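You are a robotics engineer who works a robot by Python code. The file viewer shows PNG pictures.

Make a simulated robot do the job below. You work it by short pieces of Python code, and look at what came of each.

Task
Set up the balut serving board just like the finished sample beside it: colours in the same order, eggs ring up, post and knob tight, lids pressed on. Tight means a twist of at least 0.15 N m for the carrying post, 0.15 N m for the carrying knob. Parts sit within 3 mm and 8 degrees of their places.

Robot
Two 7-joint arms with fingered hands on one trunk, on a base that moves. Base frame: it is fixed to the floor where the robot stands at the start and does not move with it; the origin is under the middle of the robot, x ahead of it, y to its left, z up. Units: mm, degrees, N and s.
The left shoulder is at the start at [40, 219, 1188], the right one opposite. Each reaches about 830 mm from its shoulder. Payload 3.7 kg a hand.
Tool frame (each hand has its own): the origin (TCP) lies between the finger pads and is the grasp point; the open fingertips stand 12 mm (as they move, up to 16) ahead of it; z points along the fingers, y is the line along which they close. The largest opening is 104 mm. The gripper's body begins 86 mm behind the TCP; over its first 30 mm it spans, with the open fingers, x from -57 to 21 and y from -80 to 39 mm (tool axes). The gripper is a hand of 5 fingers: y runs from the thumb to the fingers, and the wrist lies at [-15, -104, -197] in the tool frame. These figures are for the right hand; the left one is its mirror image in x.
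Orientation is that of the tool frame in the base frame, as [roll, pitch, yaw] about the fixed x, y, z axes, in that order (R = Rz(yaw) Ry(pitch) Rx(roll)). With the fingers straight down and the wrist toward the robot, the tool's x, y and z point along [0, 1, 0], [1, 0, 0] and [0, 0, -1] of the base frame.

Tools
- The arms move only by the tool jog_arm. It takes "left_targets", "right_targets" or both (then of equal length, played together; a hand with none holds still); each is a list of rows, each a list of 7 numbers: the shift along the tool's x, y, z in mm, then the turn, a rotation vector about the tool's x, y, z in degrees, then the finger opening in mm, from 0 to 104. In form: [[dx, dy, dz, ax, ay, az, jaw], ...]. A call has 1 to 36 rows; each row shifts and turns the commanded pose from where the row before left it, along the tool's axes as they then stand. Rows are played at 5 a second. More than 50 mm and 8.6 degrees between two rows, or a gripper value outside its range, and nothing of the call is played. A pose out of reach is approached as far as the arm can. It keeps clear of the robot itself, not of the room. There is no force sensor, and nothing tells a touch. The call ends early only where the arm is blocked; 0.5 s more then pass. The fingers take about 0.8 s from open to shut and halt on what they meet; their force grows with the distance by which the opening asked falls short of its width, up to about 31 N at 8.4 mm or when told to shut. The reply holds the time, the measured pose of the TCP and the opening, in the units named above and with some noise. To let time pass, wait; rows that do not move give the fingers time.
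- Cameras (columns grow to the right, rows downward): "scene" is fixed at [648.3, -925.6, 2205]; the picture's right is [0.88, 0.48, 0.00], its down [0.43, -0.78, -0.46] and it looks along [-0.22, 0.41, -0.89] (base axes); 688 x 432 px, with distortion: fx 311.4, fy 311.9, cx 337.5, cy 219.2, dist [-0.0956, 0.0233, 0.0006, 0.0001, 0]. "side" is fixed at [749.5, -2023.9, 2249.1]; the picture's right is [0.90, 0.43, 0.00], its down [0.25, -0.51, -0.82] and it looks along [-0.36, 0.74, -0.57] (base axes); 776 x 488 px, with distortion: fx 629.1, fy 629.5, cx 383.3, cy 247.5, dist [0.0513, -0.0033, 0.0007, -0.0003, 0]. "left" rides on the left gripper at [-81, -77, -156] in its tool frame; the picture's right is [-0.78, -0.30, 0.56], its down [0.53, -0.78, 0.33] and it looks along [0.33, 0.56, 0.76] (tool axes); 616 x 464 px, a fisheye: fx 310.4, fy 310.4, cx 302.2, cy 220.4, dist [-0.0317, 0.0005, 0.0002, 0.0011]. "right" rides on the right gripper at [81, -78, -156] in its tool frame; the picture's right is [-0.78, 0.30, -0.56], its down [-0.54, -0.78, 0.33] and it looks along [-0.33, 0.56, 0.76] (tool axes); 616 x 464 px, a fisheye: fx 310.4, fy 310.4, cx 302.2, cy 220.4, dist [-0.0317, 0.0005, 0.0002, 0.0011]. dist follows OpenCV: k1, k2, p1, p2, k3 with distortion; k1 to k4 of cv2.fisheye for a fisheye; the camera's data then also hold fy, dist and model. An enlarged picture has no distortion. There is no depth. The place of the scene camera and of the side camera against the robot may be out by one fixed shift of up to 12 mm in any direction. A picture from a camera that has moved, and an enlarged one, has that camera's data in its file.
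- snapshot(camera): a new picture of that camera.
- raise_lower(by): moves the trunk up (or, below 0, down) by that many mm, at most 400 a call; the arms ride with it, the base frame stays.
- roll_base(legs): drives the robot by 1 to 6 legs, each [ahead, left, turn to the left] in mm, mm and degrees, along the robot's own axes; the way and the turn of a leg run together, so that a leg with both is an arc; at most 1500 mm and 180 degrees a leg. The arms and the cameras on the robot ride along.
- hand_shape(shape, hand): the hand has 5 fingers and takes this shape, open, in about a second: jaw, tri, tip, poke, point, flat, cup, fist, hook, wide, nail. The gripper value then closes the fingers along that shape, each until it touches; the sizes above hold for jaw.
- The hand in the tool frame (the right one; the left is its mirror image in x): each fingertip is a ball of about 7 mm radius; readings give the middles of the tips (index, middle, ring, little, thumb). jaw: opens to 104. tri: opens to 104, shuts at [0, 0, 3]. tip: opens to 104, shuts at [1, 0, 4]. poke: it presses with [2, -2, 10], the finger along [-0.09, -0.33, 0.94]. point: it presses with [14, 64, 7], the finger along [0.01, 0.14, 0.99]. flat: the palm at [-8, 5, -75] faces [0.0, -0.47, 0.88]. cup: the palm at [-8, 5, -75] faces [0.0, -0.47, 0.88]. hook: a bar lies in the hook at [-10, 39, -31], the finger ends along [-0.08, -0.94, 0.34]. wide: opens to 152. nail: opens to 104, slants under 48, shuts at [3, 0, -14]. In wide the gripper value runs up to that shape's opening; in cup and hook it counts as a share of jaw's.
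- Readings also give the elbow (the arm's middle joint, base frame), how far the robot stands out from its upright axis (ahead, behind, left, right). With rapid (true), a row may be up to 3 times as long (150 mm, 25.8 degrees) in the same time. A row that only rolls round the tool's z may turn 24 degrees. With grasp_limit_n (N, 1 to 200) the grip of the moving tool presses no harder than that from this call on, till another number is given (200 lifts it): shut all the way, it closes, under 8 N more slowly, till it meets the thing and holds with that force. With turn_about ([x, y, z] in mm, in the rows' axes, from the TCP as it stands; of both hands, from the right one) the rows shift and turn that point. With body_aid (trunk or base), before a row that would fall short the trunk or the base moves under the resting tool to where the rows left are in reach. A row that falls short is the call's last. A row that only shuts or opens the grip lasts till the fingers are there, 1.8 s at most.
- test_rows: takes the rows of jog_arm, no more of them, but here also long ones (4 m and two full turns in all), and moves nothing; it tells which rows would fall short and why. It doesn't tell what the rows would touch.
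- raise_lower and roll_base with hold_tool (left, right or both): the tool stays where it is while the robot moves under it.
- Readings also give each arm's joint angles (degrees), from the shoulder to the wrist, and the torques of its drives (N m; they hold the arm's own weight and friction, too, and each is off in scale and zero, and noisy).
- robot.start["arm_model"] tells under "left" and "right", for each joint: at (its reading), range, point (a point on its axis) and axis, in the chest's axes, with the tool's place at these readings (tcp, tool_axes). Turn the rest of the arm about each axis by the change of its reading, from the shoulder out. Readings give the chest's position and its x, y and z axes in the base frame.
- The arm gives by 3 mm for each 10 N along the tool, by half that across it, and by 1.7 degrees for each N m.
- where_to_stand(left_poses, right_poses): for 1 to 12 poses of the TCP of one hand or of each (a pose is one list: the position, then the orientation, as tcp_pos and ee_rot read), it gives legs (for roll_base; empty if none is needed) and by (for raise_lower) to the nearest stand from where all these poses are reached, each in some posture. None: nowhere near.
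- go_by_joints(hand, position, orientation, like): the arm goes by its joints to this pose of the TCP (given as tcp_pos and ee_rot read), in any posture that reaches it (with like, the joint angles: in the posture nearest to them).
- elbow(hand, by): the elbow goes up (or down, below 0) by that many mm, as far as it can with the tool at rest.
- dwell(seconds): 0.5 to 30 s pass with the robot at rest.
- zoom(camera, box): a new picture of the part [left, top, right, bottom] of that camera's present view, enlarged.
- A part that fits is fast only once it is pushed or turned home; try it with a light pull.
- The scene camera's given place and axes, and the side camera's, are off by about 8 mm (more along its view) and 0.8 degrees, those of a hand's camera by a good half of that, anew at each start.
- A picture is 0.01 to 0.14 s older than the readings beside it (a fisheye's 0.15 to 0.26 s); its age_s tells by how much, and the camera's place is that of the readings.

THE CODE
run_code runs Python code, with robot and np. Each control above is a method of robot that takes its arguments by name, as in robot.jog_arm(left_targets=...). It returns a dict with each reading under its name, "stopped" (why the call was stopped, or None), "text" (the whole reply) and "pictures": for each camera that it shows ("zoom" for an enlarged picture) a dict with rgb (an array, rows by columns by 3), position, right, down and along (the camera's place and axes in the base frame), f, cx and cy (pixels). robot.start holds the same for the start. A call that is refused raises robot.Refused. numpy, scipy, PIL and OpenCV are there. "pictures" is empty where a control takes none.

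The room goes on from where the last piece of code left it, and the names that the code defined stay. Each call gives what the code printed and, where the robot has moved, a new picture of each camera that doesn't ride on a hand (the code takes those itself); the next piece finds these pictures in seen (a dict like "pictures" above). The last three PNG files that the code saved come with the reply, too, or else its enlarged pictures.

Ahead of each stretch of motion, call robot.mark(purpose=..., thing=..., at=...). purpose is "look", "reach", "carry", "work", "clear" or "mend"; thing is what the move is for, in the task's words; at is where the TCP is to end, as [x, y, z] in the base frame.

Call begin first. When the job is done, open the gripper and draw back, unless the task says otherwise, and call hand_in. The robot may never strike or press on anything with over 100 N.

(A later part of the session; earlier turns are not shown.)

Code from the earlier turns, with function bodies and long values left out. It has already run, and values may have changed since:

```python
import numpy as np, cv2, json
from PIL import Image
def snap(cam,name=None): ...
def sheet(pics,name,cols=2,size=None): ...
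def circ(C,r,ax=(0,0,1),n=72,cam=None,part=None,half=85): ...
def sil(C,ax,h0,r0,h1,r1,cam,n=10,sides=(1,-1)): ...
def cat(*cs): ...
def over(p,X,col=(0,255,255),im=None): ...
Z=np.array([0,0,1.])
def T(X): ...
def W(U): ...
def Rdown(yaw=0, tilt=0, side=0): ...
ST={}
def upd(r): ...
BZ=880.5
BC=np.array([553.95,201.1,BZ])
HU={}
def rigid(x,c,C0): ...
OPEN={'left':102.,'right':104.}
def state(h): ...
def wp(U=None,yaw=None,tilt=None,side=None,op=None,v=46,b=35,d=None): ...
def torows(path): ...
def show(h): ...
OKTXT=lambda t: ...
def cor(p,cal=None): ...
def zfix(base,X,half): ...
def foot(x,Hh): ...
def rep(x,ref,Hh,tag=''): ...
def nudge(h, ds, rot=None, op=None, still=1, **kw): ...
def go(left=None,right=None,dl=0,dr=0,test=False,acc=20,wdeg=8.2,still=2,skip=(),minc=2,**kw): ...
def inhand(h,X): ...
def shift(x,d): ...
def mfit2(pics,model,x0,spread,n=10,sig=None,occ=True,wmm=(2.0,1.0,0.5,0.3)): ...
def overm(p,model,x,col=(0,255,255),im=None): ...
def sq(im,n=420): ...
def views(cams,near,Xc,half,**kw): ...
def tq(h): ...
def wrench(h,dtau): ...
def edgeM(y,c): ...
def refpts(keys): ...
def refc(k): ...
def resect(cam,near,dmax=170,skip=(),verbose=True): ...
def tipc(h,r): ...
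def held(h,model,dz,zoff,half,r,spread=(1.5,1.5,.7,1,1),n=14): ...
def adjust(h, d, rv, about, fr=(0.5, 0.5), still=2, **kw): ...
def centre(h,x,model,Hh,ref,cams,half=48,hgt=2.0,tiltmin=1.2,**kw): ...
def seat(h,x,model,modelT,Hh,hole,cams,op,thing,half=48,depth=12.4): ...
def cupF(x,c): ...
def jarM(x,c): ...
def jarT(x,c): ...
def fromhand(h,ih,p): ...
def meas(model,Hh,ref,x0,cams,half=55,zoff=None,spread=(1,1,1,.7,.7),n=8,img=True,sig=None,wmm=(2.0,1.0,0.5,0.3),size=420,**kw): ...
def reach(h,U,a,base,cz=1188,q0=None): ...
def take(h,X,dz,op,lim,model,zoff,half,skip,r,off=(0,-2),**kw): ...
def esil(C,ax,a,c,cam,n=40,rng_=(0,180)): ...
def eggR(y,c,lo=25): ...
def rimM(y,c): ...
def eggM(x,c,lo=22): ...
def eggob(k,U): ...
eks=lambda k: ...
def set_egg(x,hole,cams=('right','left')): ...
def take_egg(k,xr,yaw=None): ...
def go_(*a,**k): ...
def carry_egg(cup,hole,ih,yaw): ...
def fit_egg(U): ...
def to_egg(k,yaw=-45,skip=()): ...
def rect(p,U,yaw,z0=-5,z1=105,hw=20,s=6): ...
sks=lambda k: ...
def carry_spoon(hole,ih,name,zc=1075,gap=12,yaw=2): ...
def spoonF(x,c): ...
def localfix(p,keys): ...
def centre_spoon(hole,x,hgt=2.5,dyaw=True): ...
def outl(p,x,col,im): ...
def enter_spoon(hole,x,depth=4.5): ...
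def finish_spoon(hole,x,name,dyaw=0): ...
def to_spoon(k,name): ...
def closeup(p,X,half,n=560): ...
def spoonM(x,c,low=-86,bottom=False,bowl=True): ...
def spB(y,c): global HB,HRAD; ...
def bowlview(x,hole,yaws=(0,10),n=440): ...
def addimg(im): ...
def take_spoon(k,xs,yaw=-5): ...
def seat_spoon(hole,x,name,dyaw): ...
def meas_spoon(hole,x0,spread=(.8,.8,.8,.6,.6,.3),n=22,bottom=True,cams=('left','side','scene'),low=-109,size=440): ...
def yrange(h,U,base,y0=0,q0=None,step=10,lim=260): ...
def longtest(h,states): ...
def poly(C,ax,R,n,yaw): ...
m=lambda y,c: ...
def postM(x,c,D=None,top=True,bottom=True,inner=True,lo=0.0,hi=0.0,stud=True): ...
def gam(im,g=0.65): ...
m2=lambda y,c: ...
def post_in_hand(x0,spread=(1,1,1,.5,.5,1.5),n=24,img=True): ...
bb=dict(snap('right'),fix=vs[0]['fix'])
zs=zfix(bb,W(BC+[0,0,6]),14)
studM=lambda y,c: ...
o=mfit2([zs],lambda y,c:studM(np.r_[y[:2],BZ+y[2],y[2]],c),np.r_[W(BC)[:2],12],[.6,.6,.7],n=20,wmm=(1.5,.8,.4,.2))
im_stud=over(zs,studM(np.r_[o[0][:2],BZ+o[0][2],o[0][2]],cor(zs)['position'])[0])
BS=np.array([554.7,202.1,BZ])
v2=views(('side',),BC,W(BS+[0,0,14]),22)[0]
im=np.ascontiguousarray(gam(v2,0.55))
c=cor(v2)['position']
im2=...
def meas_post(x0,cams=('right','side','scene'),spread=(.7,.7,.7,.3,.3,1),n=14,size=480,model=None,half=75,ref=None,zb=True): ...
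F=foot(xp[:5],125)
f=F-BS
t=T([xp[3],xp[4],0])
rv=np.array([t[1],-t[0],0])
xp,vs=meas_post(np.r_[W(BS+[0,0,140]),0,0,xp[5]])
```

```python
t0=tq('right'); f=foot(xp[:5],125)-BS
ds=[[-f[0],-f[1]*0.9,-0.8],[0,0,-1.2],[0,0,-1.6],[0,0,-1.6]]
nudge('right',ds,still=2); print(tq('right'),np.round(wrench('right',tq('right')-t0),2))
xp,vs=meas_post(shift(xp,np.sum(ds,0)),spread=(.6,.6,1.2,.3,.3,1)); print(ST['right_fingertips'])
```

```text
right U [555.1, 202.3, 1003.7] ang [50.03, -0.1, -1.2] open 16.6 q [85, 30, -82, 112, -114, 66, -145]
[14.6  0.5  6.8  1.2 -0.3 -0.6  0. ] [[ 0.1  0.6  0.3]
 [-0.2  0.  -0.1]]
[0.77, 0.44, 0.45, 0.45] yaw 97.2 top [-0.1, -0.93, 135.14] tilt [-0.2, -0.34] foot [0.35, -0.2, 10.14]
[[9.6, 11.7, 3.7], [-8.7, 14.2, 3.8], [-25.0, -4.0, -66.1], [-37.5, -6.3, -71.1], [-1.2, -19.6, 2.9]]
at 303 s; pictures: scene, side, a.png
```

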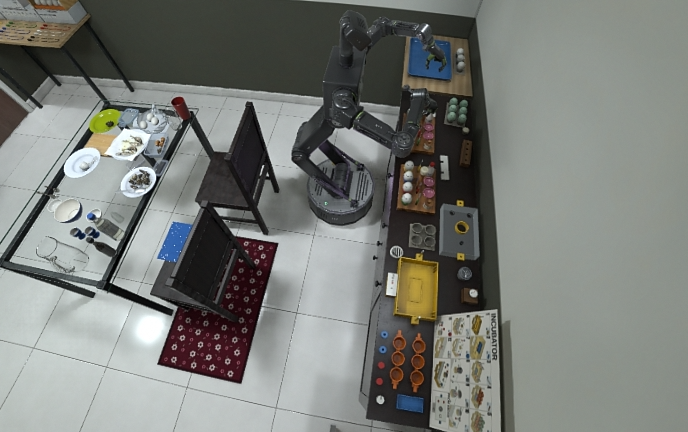

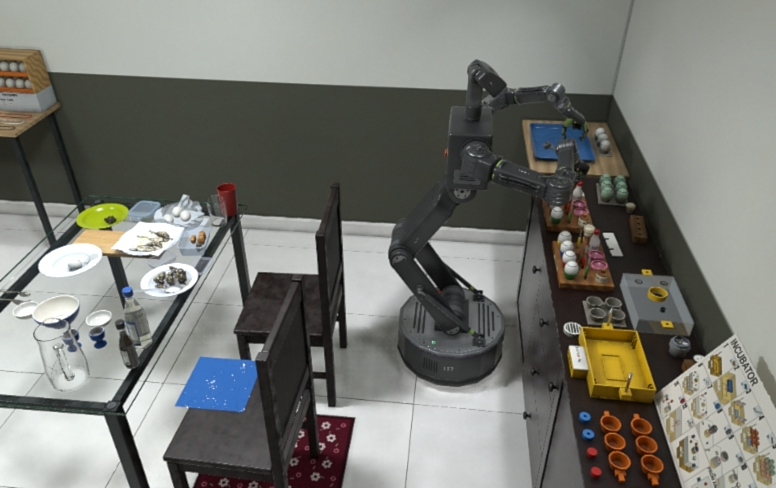

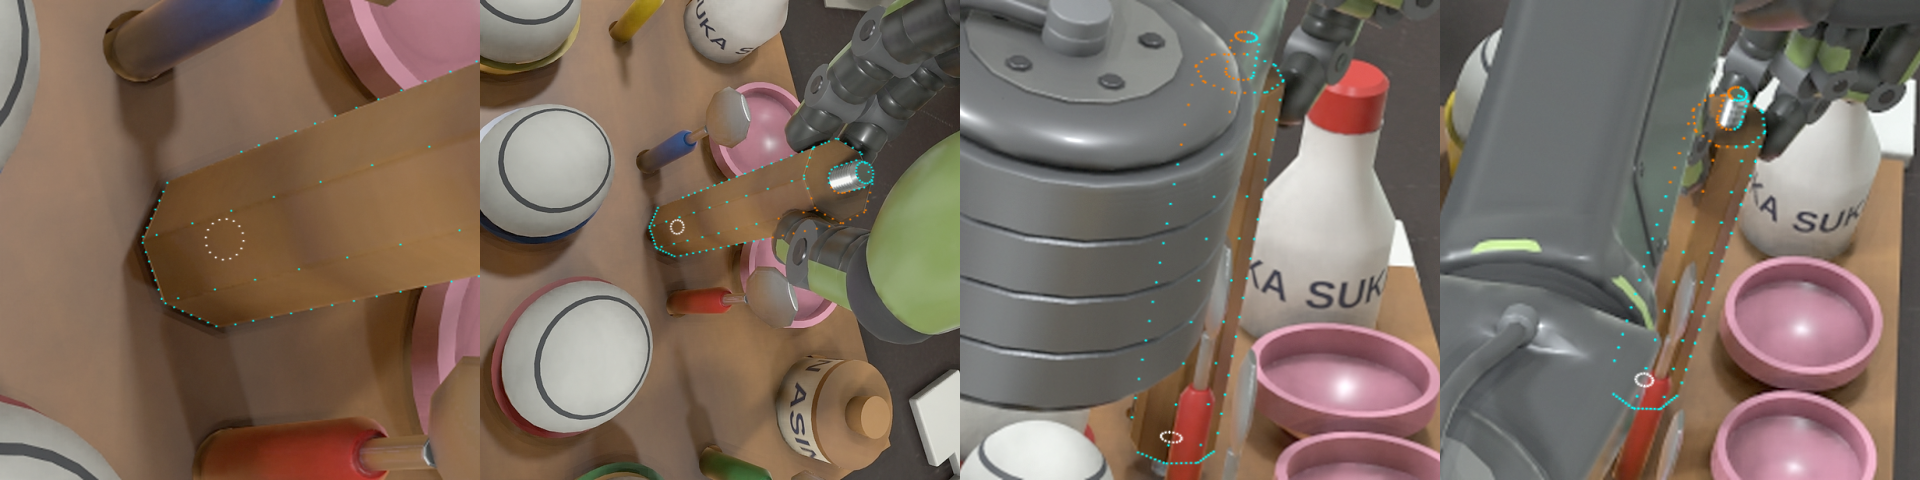

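```python
ds=[[0,0.3,-1.7],[0,0.2,-1.8]]
nudge('right',ds,still=2); print(tq('right'),np.round(wrench('right',tq('right')-t0),2))
xp,vs=meas_post(shift(xp,np.sum(ds,0)+[0,0,1]),spread=(.6,.6,1.5,.3,.3,1),n=18); print(ST['right_fingertips'])
```

```text
right U [554.5, 203.4, 999.9] ang [50.03, -0.2, -1.2] open 16.6 q [84, 30, -83, 112, -114, 66, -145]
[15.1  0.2  7.3  0.8 -0.6 -0.8 -0. ] [[ 1.7  2.1  0.9]
 [-0.4  0.  -0.1]]
[0.69, 0.36, 0.52, 0.45] yaw 97.4 top [-0.03, -0.15, 130.56] tilt [0.13, -0.08] foot [-0.31, 0.03, 5.56]
[[9.6, 11.7, 3.7], [-8.7, 14.2, 3.8], [-25.0, -4.0, -66.1], [-37.5, -6.3, -71.1], [-1.2, -19.6, 2.9]]
at 304 s; pictures: scene, side, a.png
```

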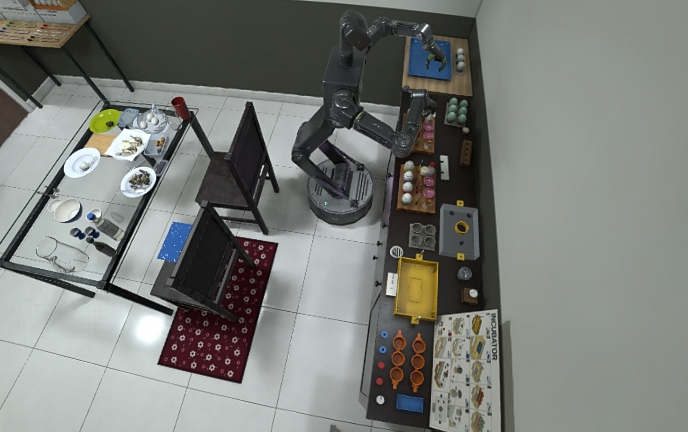

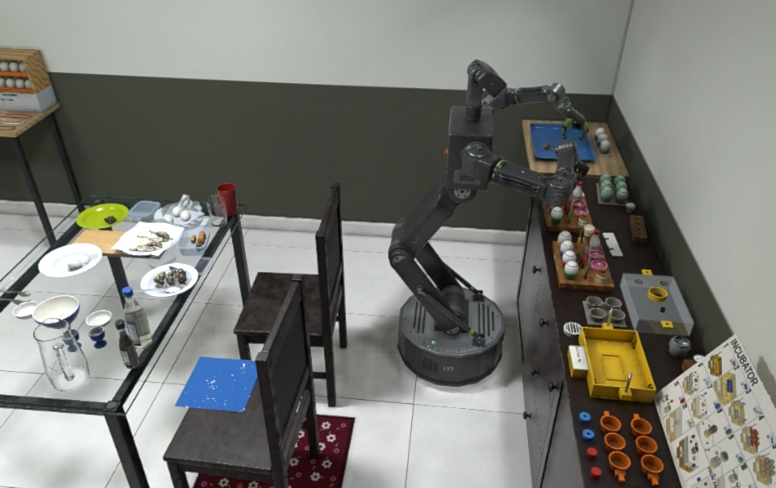

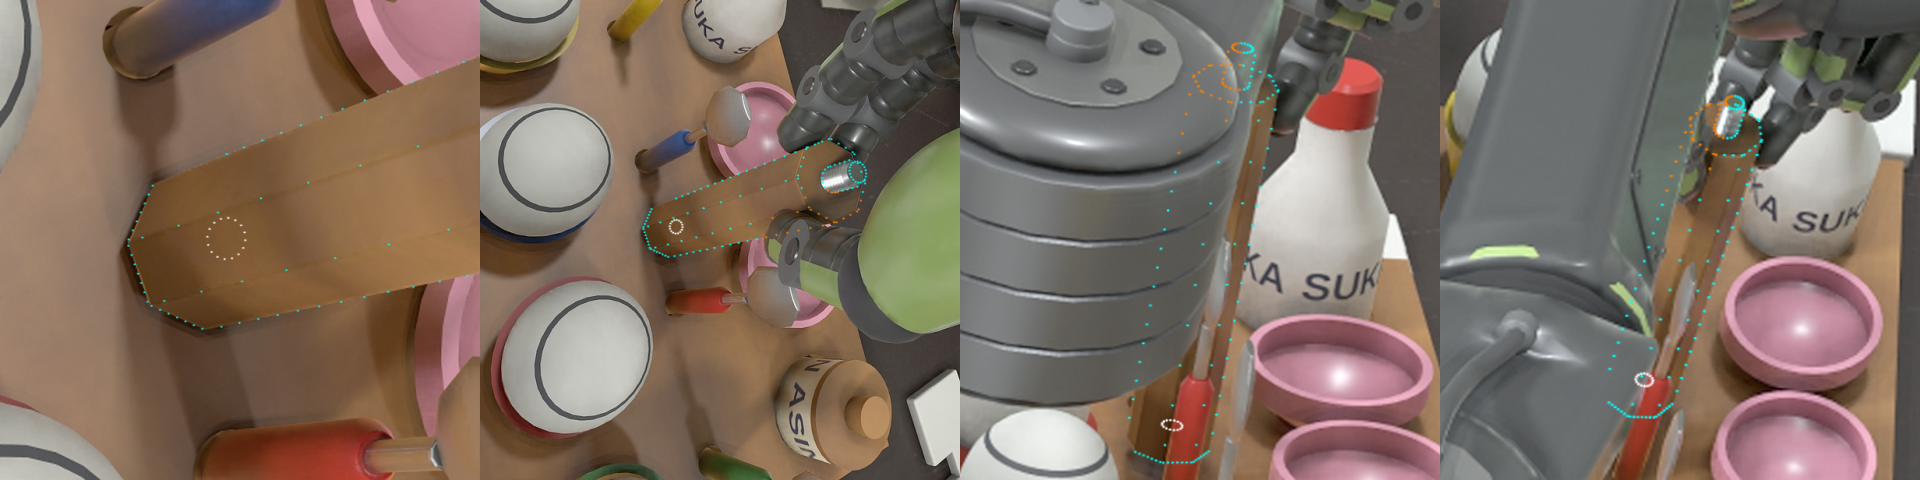

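```python
ds=[[0,0,-1.6],[0,0,-1.6]]
nudge('right',ds,still=2); print(tq('right'),np.round(wrench('right',tq('right')-t0),2))
xp,vs=meas_post(shift(xp,np.sum(ds,0)+[0,0,1]),spread=(.6,.6,1.5,.3,.3,1),n=18); print(ST['right_fingertips']); print(inhand('right',xp[:3]))
```

```text
right U [555.6, 204.5, 999.2] ang [50.03, -0.0, -1.3] open 16.7 q [84, 30, -83, 112, -114, 65, -145]
[13.4 -0.1  5.4  0.6 -0.4 -0.4 -0.1] [[ 2.5  3.3 -3.5]
 [-0.7  0.2 -0. ]]
[0.75, 0.33, 0.45, 0.46] yaw 97.5 top [-0.34, -0.09, 130.34] tilt [-0.09, -0.05] foot [-0.14, 0.01, 5.34]
[[9.6, 11.7, 3.7], [-8.7, 14.2, 3.8], [-25.0, -4.0, -66.1], [-37.5, -6.3, -71.1], [-1.2, -19.6, 2.9]]
[ -0.9  -2.7 -10.1]
at 305 s; pictures: scene, side, a.png
```

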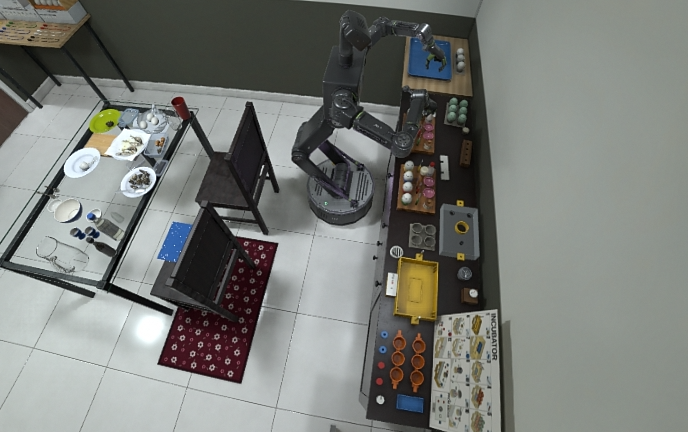

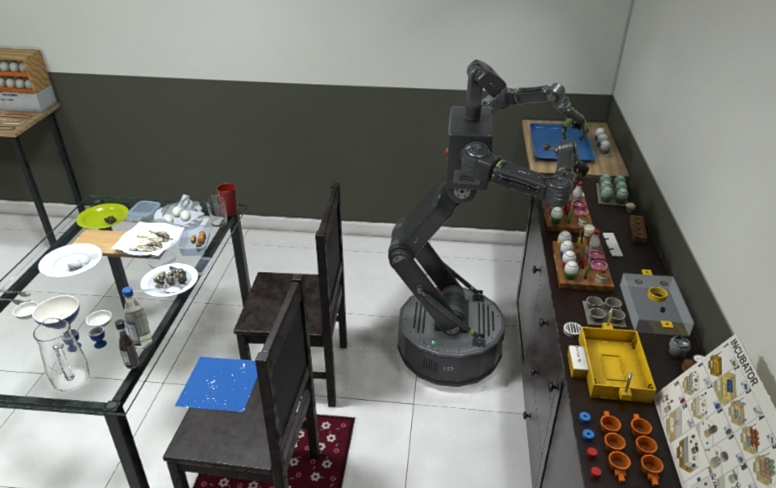

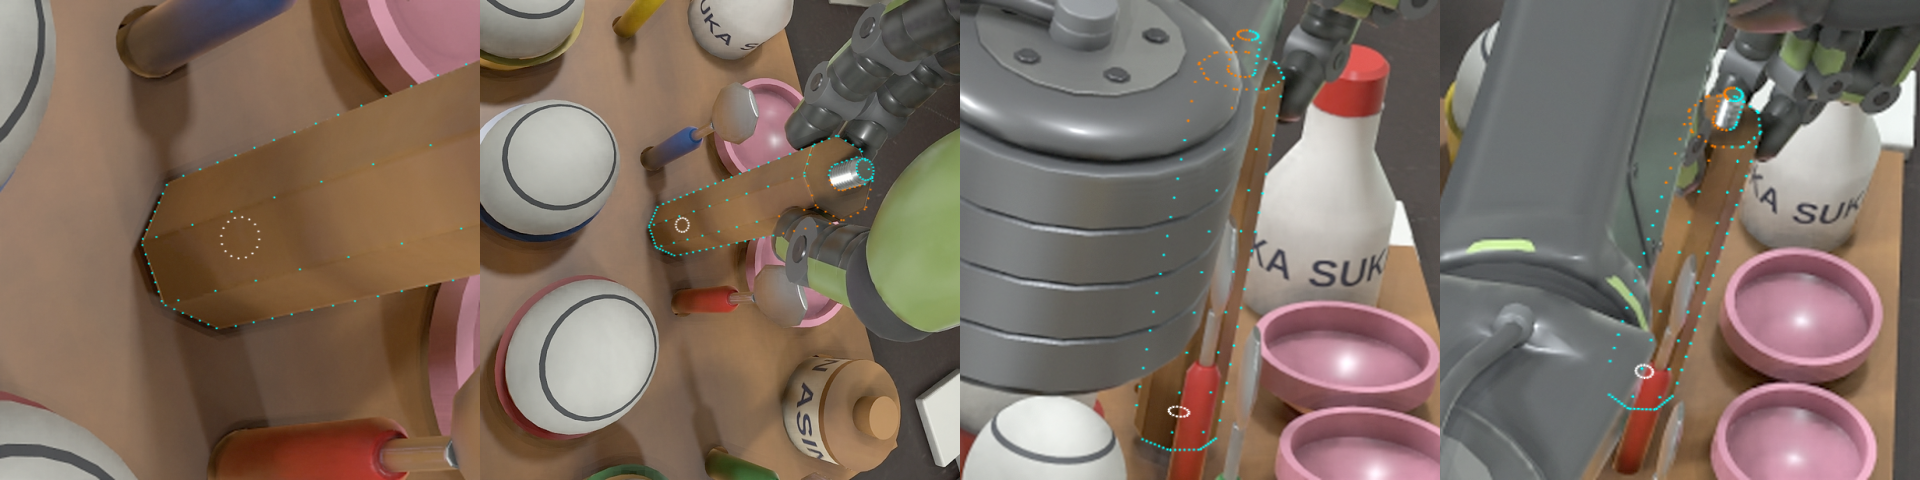

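```python
def turn_rows(h,deg,ih,dz=0,dxy=(0,0),step=8.4,ramp=True,op=None):
    s=state(h); n=int(np.ceil(abs(deg)/step))+(1 if ramp else 0); w=np.ones(n)
    if ramp and n>2: w[0]=w[-1]=0.5
    fr=np.r_[0,np.cumsum(w)/w.sum()]; A=s[:3]+Rdown(*s[3:6])@np.array(ih); path=[]
    for f in fr:
        q=s.copy(); q[3]=s[3]-deg*f; q[:3]=A+np.array([dxy[0],dxy[1],dz])*f-Rdown(*q[3:6])@np.array(ih)
        if op is not None: q[6]=op
        path.append(q)
    return torows(np.array(path))
def turn(h,deg,ih,dz=0,dxy=(0,0),still=2,step=8.4,**kw):
    rows=turn_rows(h,deg,ih,dz,dxy,step); rows+=[[0,0,0,0,0,0,rows[-1][6]]]*still
    for i in range(0,len(rows),36):
        if i==0:
            t=robot.test_rows(**{h+'_targets':rows[:36]})['text']
            if not OKTXT(t): print(t); raise RuntimeError('short')
        r=upd(robot.jog_arm(**{h+'_targets':rows[i:i+36]},**kw))
        if r.get('stopped'): break
    show(h); return r
robot.mark(purpose='work',thing='carrying post',at=W(BS+[0,0,116]).tolist())
AX=np.array([-0.6,-2.8,3.5])
turn('right',120,AX,dz=-0.6); print(tq('right'),ST['right_fingertips'])
x0=xp.copy(); x0[5]-=120; x0[2]-=0.8
xp,vs=meas_post(x0,spread=(.8,.8,1.2,.3,.3,3),n=18); print(inhand('right',xp[:3]),vs[0]['fix'][0])
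```

```text
right U [557.0, 201.2, 998.2] ang [-69.77, -0.2, -1.1] open 16.6 q [99, -2, -100, 84, -95, 114, -28]
[12.8  2.5  3.3  0.4  0.5  1.4 -0.1] [[8.1, 12.8, 3.7], [-8.9, 13.4, 4.0], [-25.0, -4.0, -66.1], [-37.5, -6.3, -71.1], [0.2, -18.8, 3.1]]
[0.82, 0.55, 0.45, 0.47] yaw -21.6 top [-0.1, 0.01, 129.79] tilt [-0.02, -0.04] foot [-0.06, 0.09, 4.79]
[ -2.1  -1.8 -10.5] [ 0.7  3.6 -1.2 -0.1  0.3 -0.3]
at 309 s; pictures: scene, side, a.png
```

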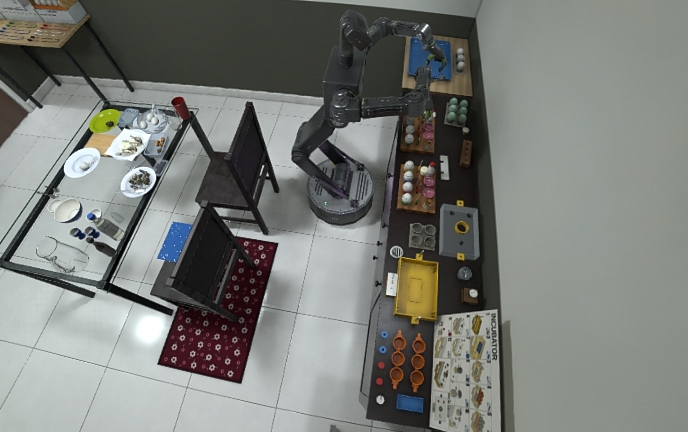

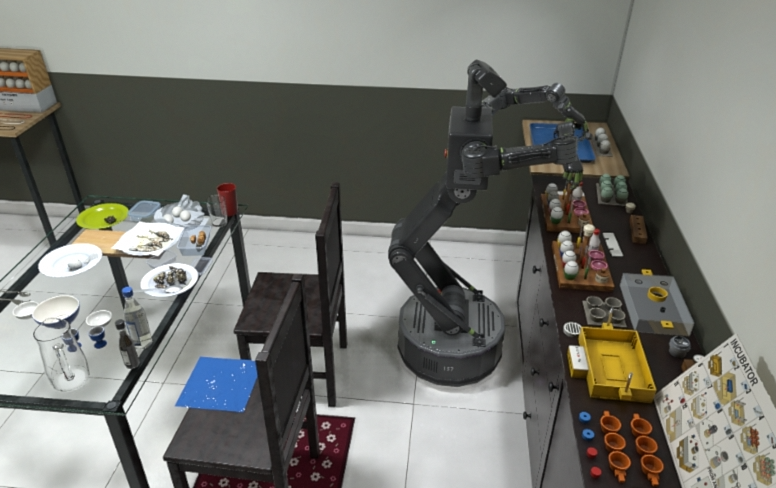

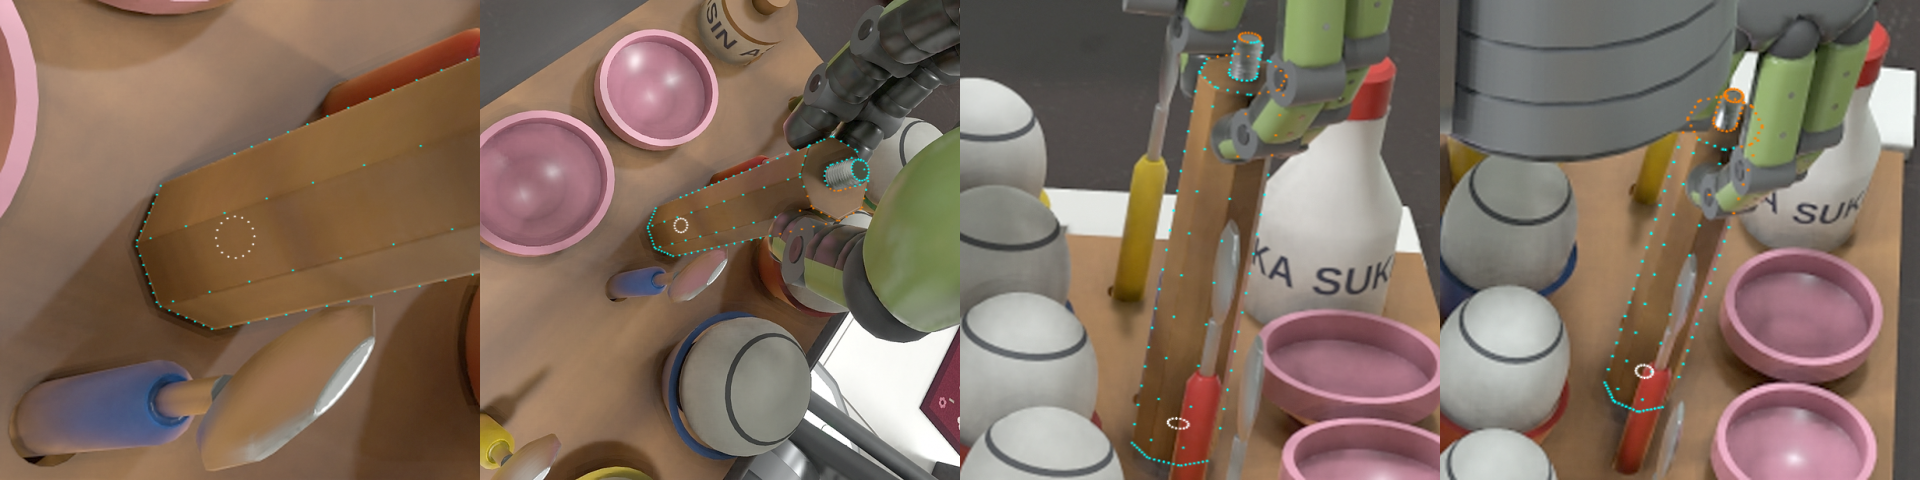

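```python
TOT=119
turn('right',100,AX,dz=-0.4); print(tq('right'),ST['right_fingertips'],T(ST['right_elbow']))
x0=xp.copy(); x0[5]-=100; x0[2]-=0.45
xp,vs=meas_post(x0,spread=(.8,.8,1.,.3,.3,3),n=14); print(inhand('right',xp[:3]),vs[0]['fix'][0])
```

```text
right U [552.4, 199.1, 997.6] ang [-169.78, -0.5, -0.7] open 16.6 q [97, -2, -103, 54, -50, 109, 47]
[15.5  1.1  3.9  0.4  0.8  0.8  0.1] [[9.1, 10.6, 4.2], [-9.1, 14.6, 4.2], [-25.0, -4.0, -66.1], [-37.5, -6.3, -71.1], [-1.6, -18.5, 2.1]] [ 462.4    1.5 1226.4]
[0.74, 0.58, 0.41, 0.49] yaw -115.7 top [-0.27, -0.15, 129.59] tilt [-0.03, -0.25] foot [-0.21, 0.41, 4.59]
[ -2.5  -2.6 -10.9] [ 3.5  0.8 -1.  -0.1  0.3 -0. ]
at 312 s; pictures: scene, side, a.png
```

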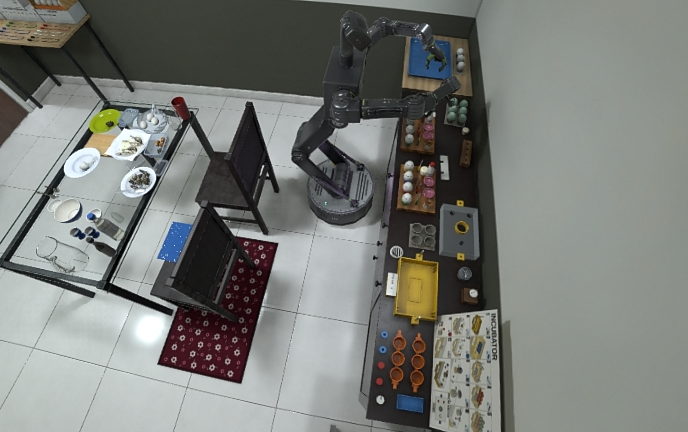

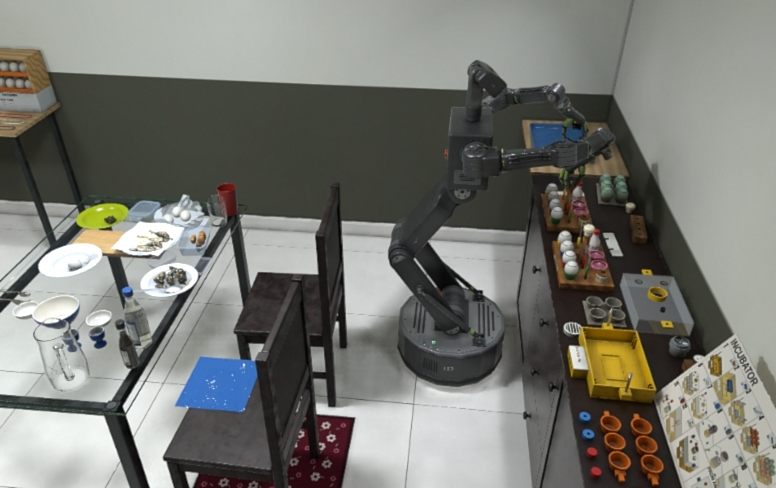

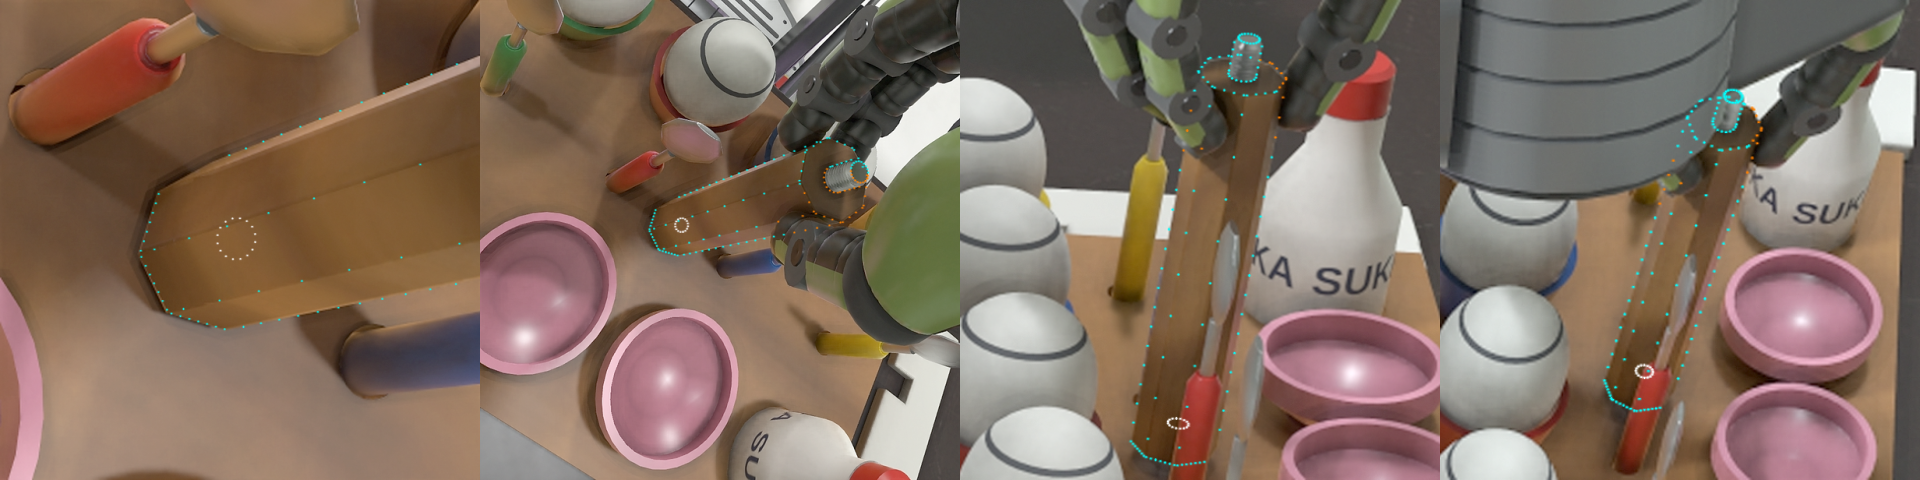

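```python
TOT+=94; print({k:v for k,v in ST.items() if 'allow' in k})
turn('right',105,AX,dz=-0.2); print(tq('right'),ST['right_fingertips'],T(ST['right_elbow']))
x0=xp.copy(); x0[5]-=107; x0[2]-=0.4
xp,vs=meas_post(x0,spread=(.8,.8,1.,.3,.3,3),n=14); print(inhand('right',xp[:3]),vs[0]['fix'][0]);print({k:v for k,v in ST.items() if 'allow' in k})
```

```text
{"left joints allow a turn about the tool's z of": [180.0, -150.0], "right joints allow a turn about the tool's z of": [130.0, -230.0]}
right U [554.7, 203.8, 996.9] ang [84.93, -0.2, -0.3] open 16.0 q [112, 25, -118, 99, -53, 36, 148]
[13.7 -1.4  5.9  0.3  0.5 -0.3  0. ] [[7.9, 11.6, 4.9], [-9.1, 14.6, 4.2], [-25.0, -4.0, -66.1], [-37.5, -6.3, -71.1], [0.6, -18.4, 3.1]] [ 426.2 -145.3 1297.1]
[0.77, 0.58, 0.37, 0.46] yaw -227.0 top [-0.6, 0.11, 129.42] tilt [-0.21, -0.04] foot [-0.14, 0.21, 4.42]
[  0.4  -1.7 -11.5] [-0.1 -0.3 -0.4  0.3  0.2 -0.4]
{"left joints allow a turn about the tool's z of": [180.0, -150.0], "right joints allow a turn about the tool's z of": [20.0, -340.0]}
at 315 s; pictures: scene, side, a.png
```

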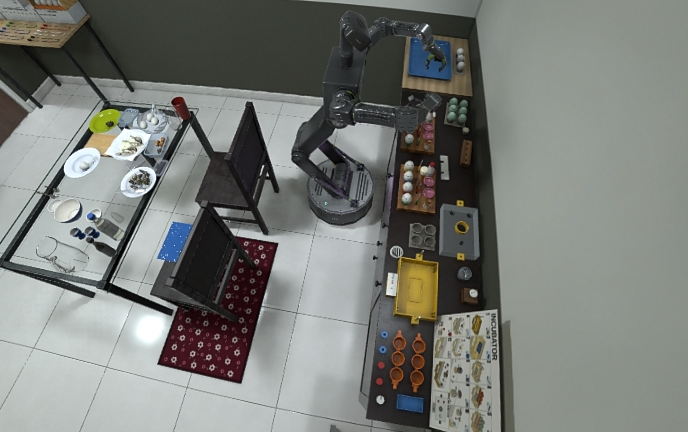

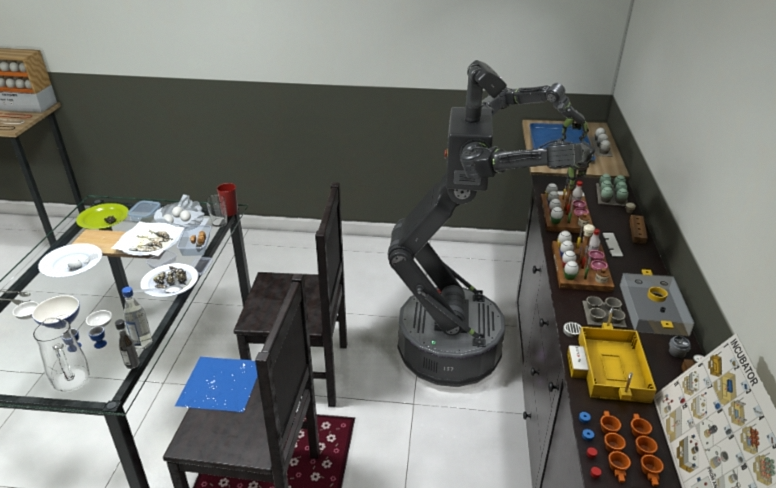

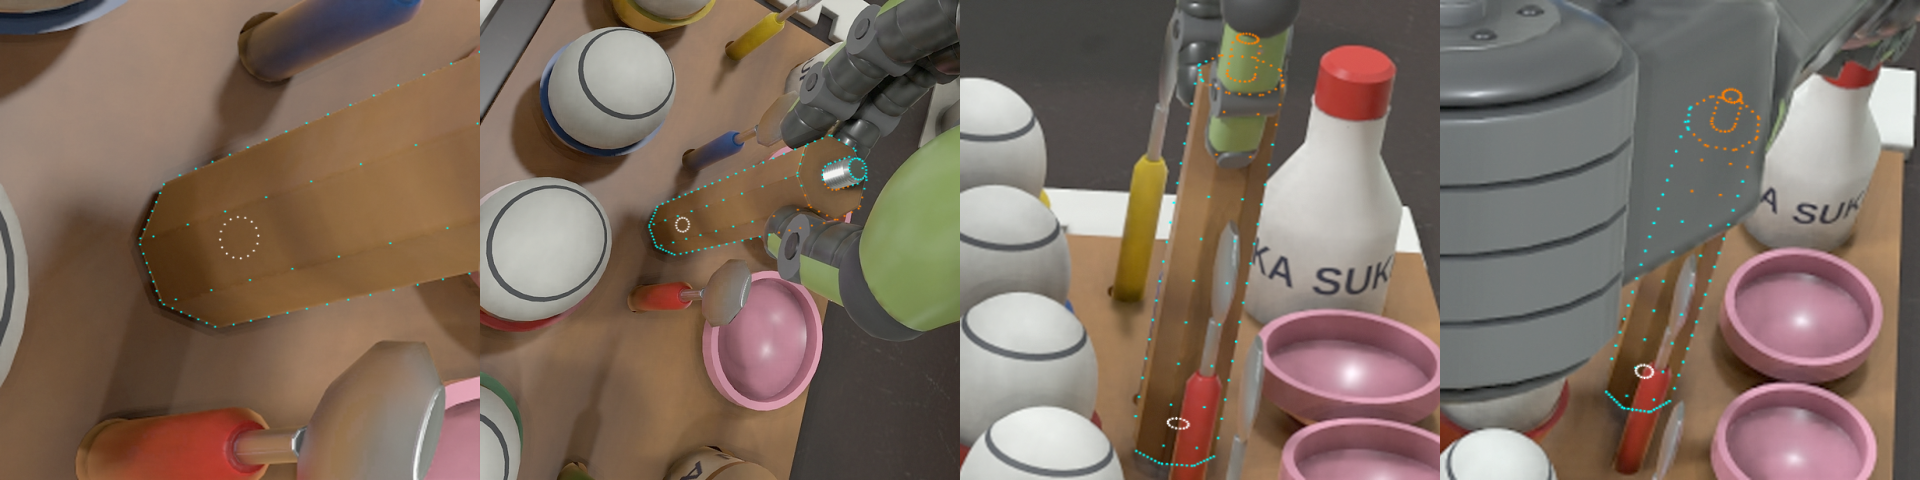

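```python
TOT+=111.3
def raw_inhand(h,x,fix):
    # place of a board-frame point in the tool frame as the hand camera sees it
    X=rigid(fix[0],(np.array(x[:3])[None],np.array([[1.,0,0]])),fix[1])[0][0]; return inhand(h,X)
IH0=raw_inhand('right',xp,vs[0]['fix']); print(IH0)
def back(h,deg,ax,op=58,pre=40,step=16,up=2.0):
    n=int(np.ceil(deg/step))+1; w=np.ones(n); w[0]=w[-1]=0.5; w*=deg/w.sum()
    rows=[[0,0,-up,0,0,0,op],[0,0,0,0,0,0,op]]+[[0,0,0,0,0,-float(a),op if i<n-2 else pre] for i,a in enumerate(w)]+[[0,0,0,0,0,0,pre]]*2
    r=upd(robot.jog_arm(**{h+'_targets':rows},turn_about=[float(a) for a in ax])); OPEN[h]=pre; show(h); return r
back('right',315,[-0.6,-2.6,0])
xp,vs=meas_post(xp,spread=(.5,.5,.7,.2,.2,2),n=12); print(inhand('right',xp[:3]),raw_inhand('right',xp,vs[0]['fix']),ST['right_fingertips'])
```

```text
[  0.4  -2.6 -11.1]
right U [556.5, 203.2, 1000.8] ang [39.63, -0.1, -0.6] open 40.3 q [107, 26, -108, 114, -113, 52, -121]
[0.74, 0.53, 0.46, 0.37] yaw -227.5 top [-0.17, -0.03, 128.91] tilt [-0.04, -0.02] foot [-0.09, 0.02, 3.91]
[ 0.3 -2.3 -7.1] [ 0.6 -2.9 -6.2] [[8.1, 26.6, 4.6], [-9.3, 26.6, 3.1], [-25.1, -7.0, -55.1], [-36.2, -7.7, -61.7], [-0.1, -26.8, 2.1]]
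at 321 s; pictures: scene, side, a.png
```

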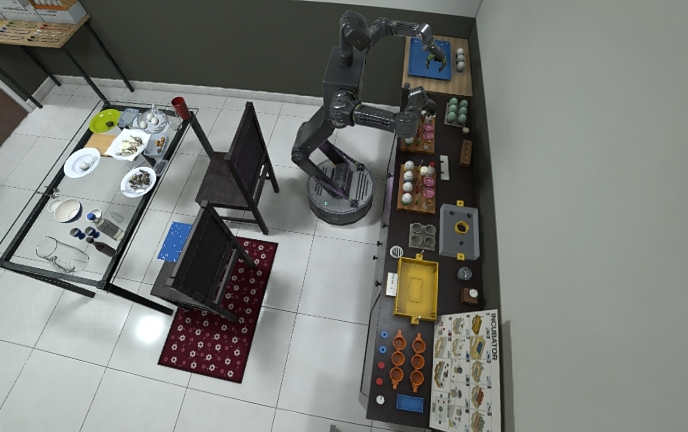

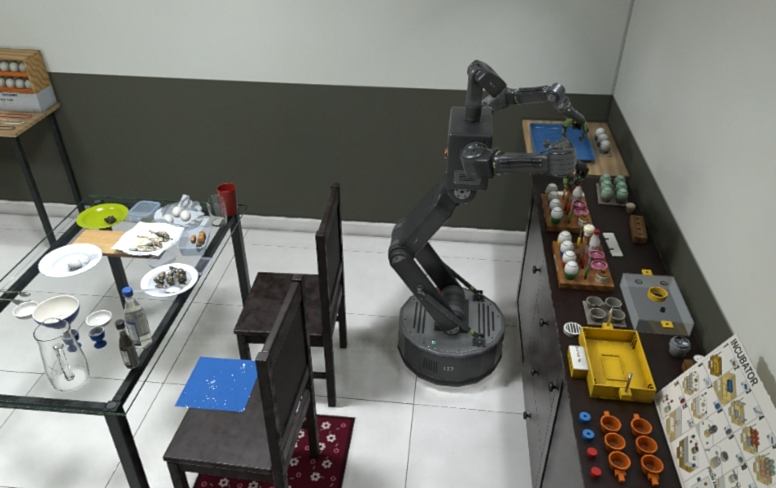

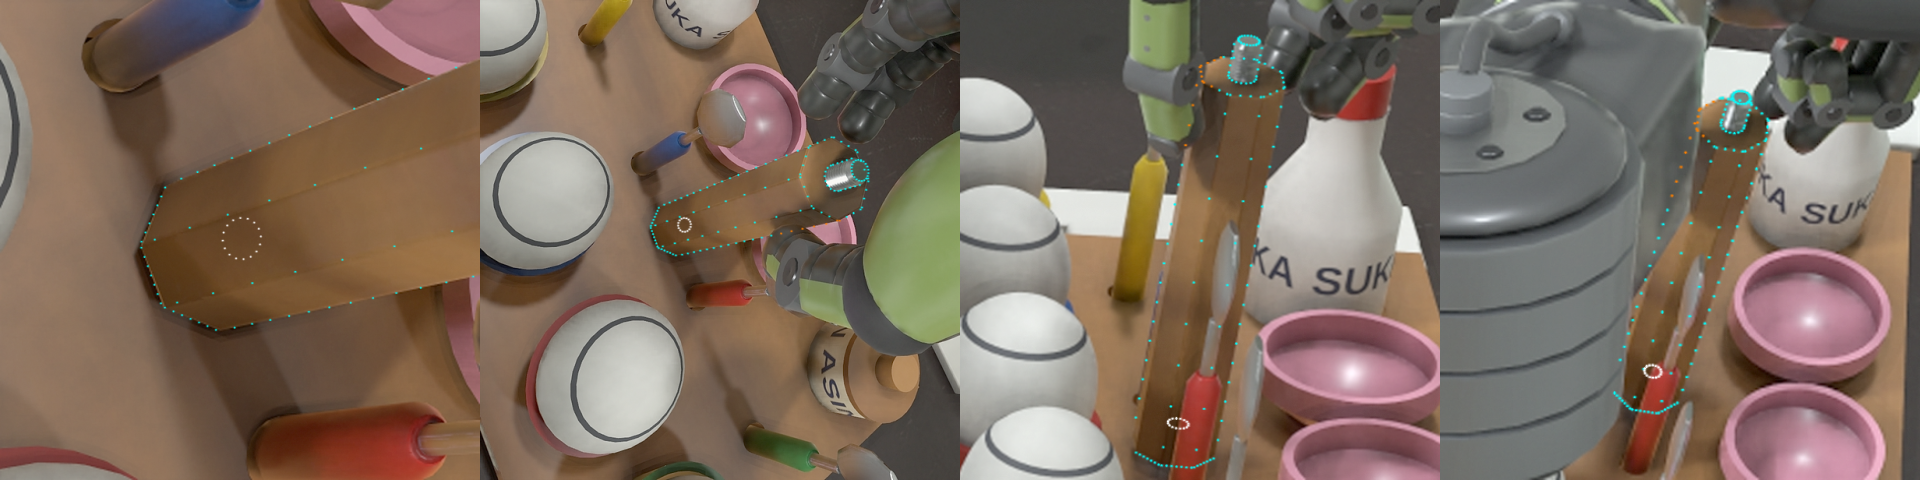

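```python
def stroke(h,deg,ax,dz,lim=12,pre=(0,0,0),ryaw=0):
    rows=[[float(pre[0]),float(pre[1]),float(pre[2]),0,0,float(-ryaw),0]]
    upd(robot.jog_arm(**{h+'_targets':rows+[[0,0,0,0,0,0,0]]},grasp_limit_n=lim)); OPEN[h]=0; print('  grip',ST[h+'_opening'],[ST[h+'_fingertips'][i] for i in(0,1,4)])
    turn(h,deg,ax,dz=dz,still=1); print('  end',tq(h),[ST[h+'_fingertips'][i] for i in(0,1,4)])
stroke('right',315,AX,-1.3,pre=(0.3,0,2.0))
back('right',315,[-0.6,-2.6,0],up=0.5)
x0=xp.copy(); x0[2]-=1.1
xp,vs=meas_post(x0,spread=(.5,.5,.7,.2,.2,4),n=14); ih=raw_inhand('right',xp,vs[0]['fix']); print(ih)
```

```text
grip 22.1 [[8.4, 16.8, 4.2], [-8.8, 16.7, 3.4], [0.6, -18.9, 2.5]]
right U [554.6, 203.6, 997.2] ang [84.83, -0.5, -0.4] open 17.8 q [110, 26, -116, 99, -56, 37, 151]
  end [14.4 -0.8  5.9  0.6  0.7 -0.2  0.1] [[9.0, 14.0, 3.7], [-8.8, 14.1, 2.7], [1.4, -18.1, 3.5]]
right U [555.8, 202.9, 998.2] ang [40.04, 0.9, -0.6] open 39.7 q [106, 27, -108, 115, -115, 51, -120]
[0.71, 0.56, 0.47, 0.32] yaw -223.6 top [-0.35, 0.01, 127.84] tilt [-0.1, -0.04] foot [-0.13, 0.1, 2.84]
[-0.  -1.3 -6.9]
at 337 s; pictures: scene, side, a.png
```

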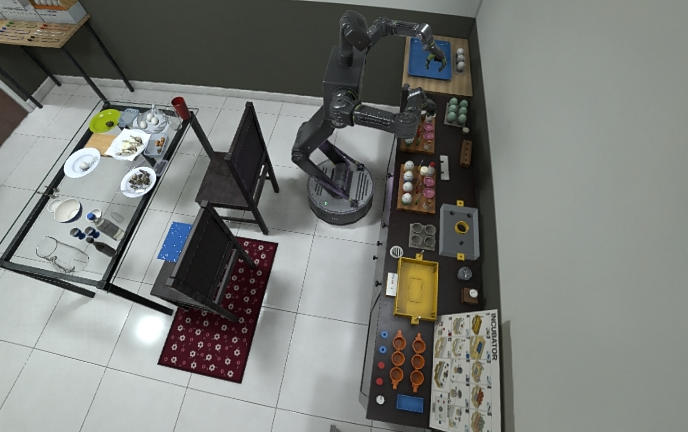

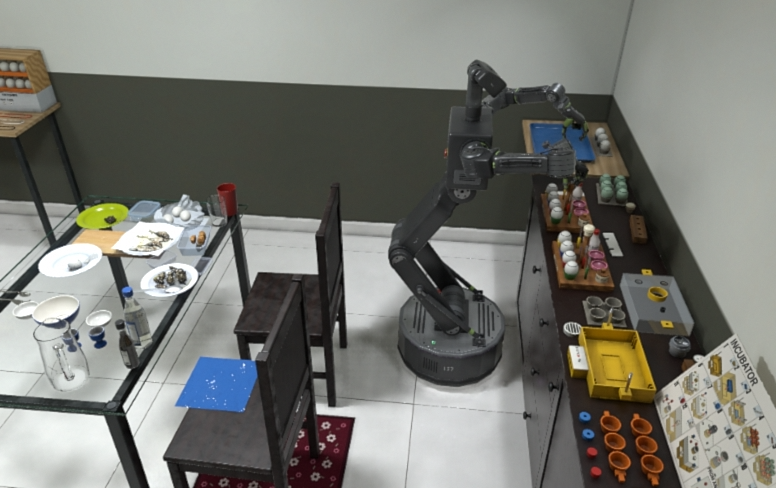

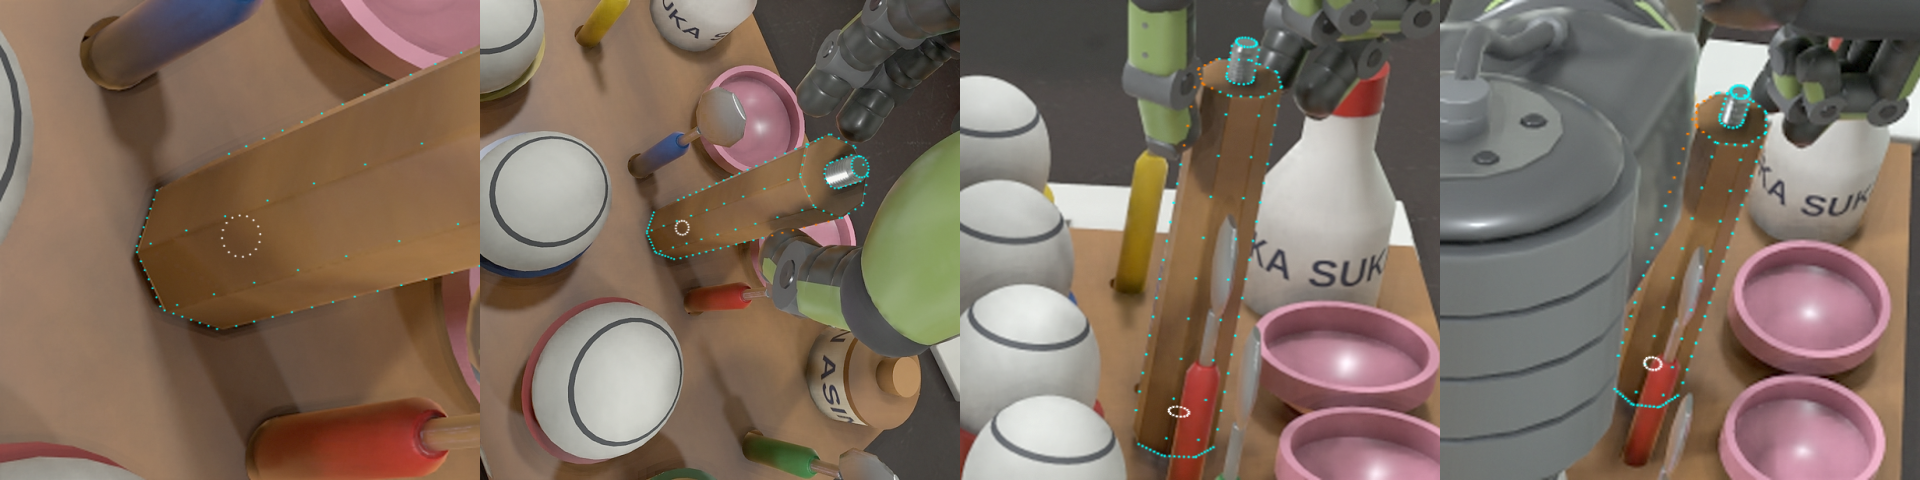

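```python
TOT+=311
def stroke(h,deg,ax,dz,ih,tgt,yaw,lim=12,pre=28):
    s=state(h); R=Rdown(*s[3:6]); s2=s.copy(); s2[3]=yaw; s2[4:6]*=0.2; s2[6]=pre
    s2[:3]=s[:3]+R@np.array(ih)-Rdown(*s2[3:6])@np.array(tgt); rows=torows(np.array([s,s2]))
    if np.linalg.norm(rows[0][3:6])>8.4: rows=torows(np.array([s,(s+s2)/2,s2]))
    upd(robot.jog_arm(**{h+'_targets':rows+[[0,0,0,0,0,0,0]]},grasp_limit_n=lim)); OPEN[h]=0; print('  grip',ST[h+'_opening'],[ST[h+'_fingertips'][i] for i in(0,1,4)])
    if deg: turn(h,deg,ax,dz=dz,still=1); print('  end',tq(h),[ST[h+'_fingertips'][i] for i in(0,1,4)])
stroke('right',319,AX,-1.3,ih,(0,-2.3,-8.5),44,pre=34)
back('right',315,[-0.6,-2.6,0],up=0.3)
x0=xp.copy(); x0[2]-=1.1; x0[5]-=4
xp,vs=meas_post(x0,spread=(.5,.5,.7,.2,.2,4),n=14); ih=raw_inhand('right',xp,vs[0]['fix']); print(ih)
```

```text
grip 17.0 [[9.0, 12.5, 3.9], [-9.7, 13.4, 3.6], [0.0, -18.7, 3.1]]
right U [554.8, 203.2, 996.3] ang [85.13, -0.3, -0.1] open 17.6 q [109, 25, -116, 99, -56, 37, 150]
  end [16.  -0.4  7.7 -1.2  0.5 -1.2  0.1] [[8.2, 12.7, 3.7], [-8.8, 13.2, 3.1], [-0.2, -19.3, 1.8]]
right U [555.6, 204.0, 996.1] ang [39.93, -0.2, -0.5] open 40.1 q [106, 27, -108, 114, -113, 52, -121]
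[0.65, 0.55, 0.51, 0.36] yaw -222.8 top [-0.34, -0.0, 126.65] tilt [-0.03, -0.09] foot [-0.26, 0.2, 1.65]
[-0.8 -3.4 -7.4]
at 355 s; pictures: scene, side, a.png
```

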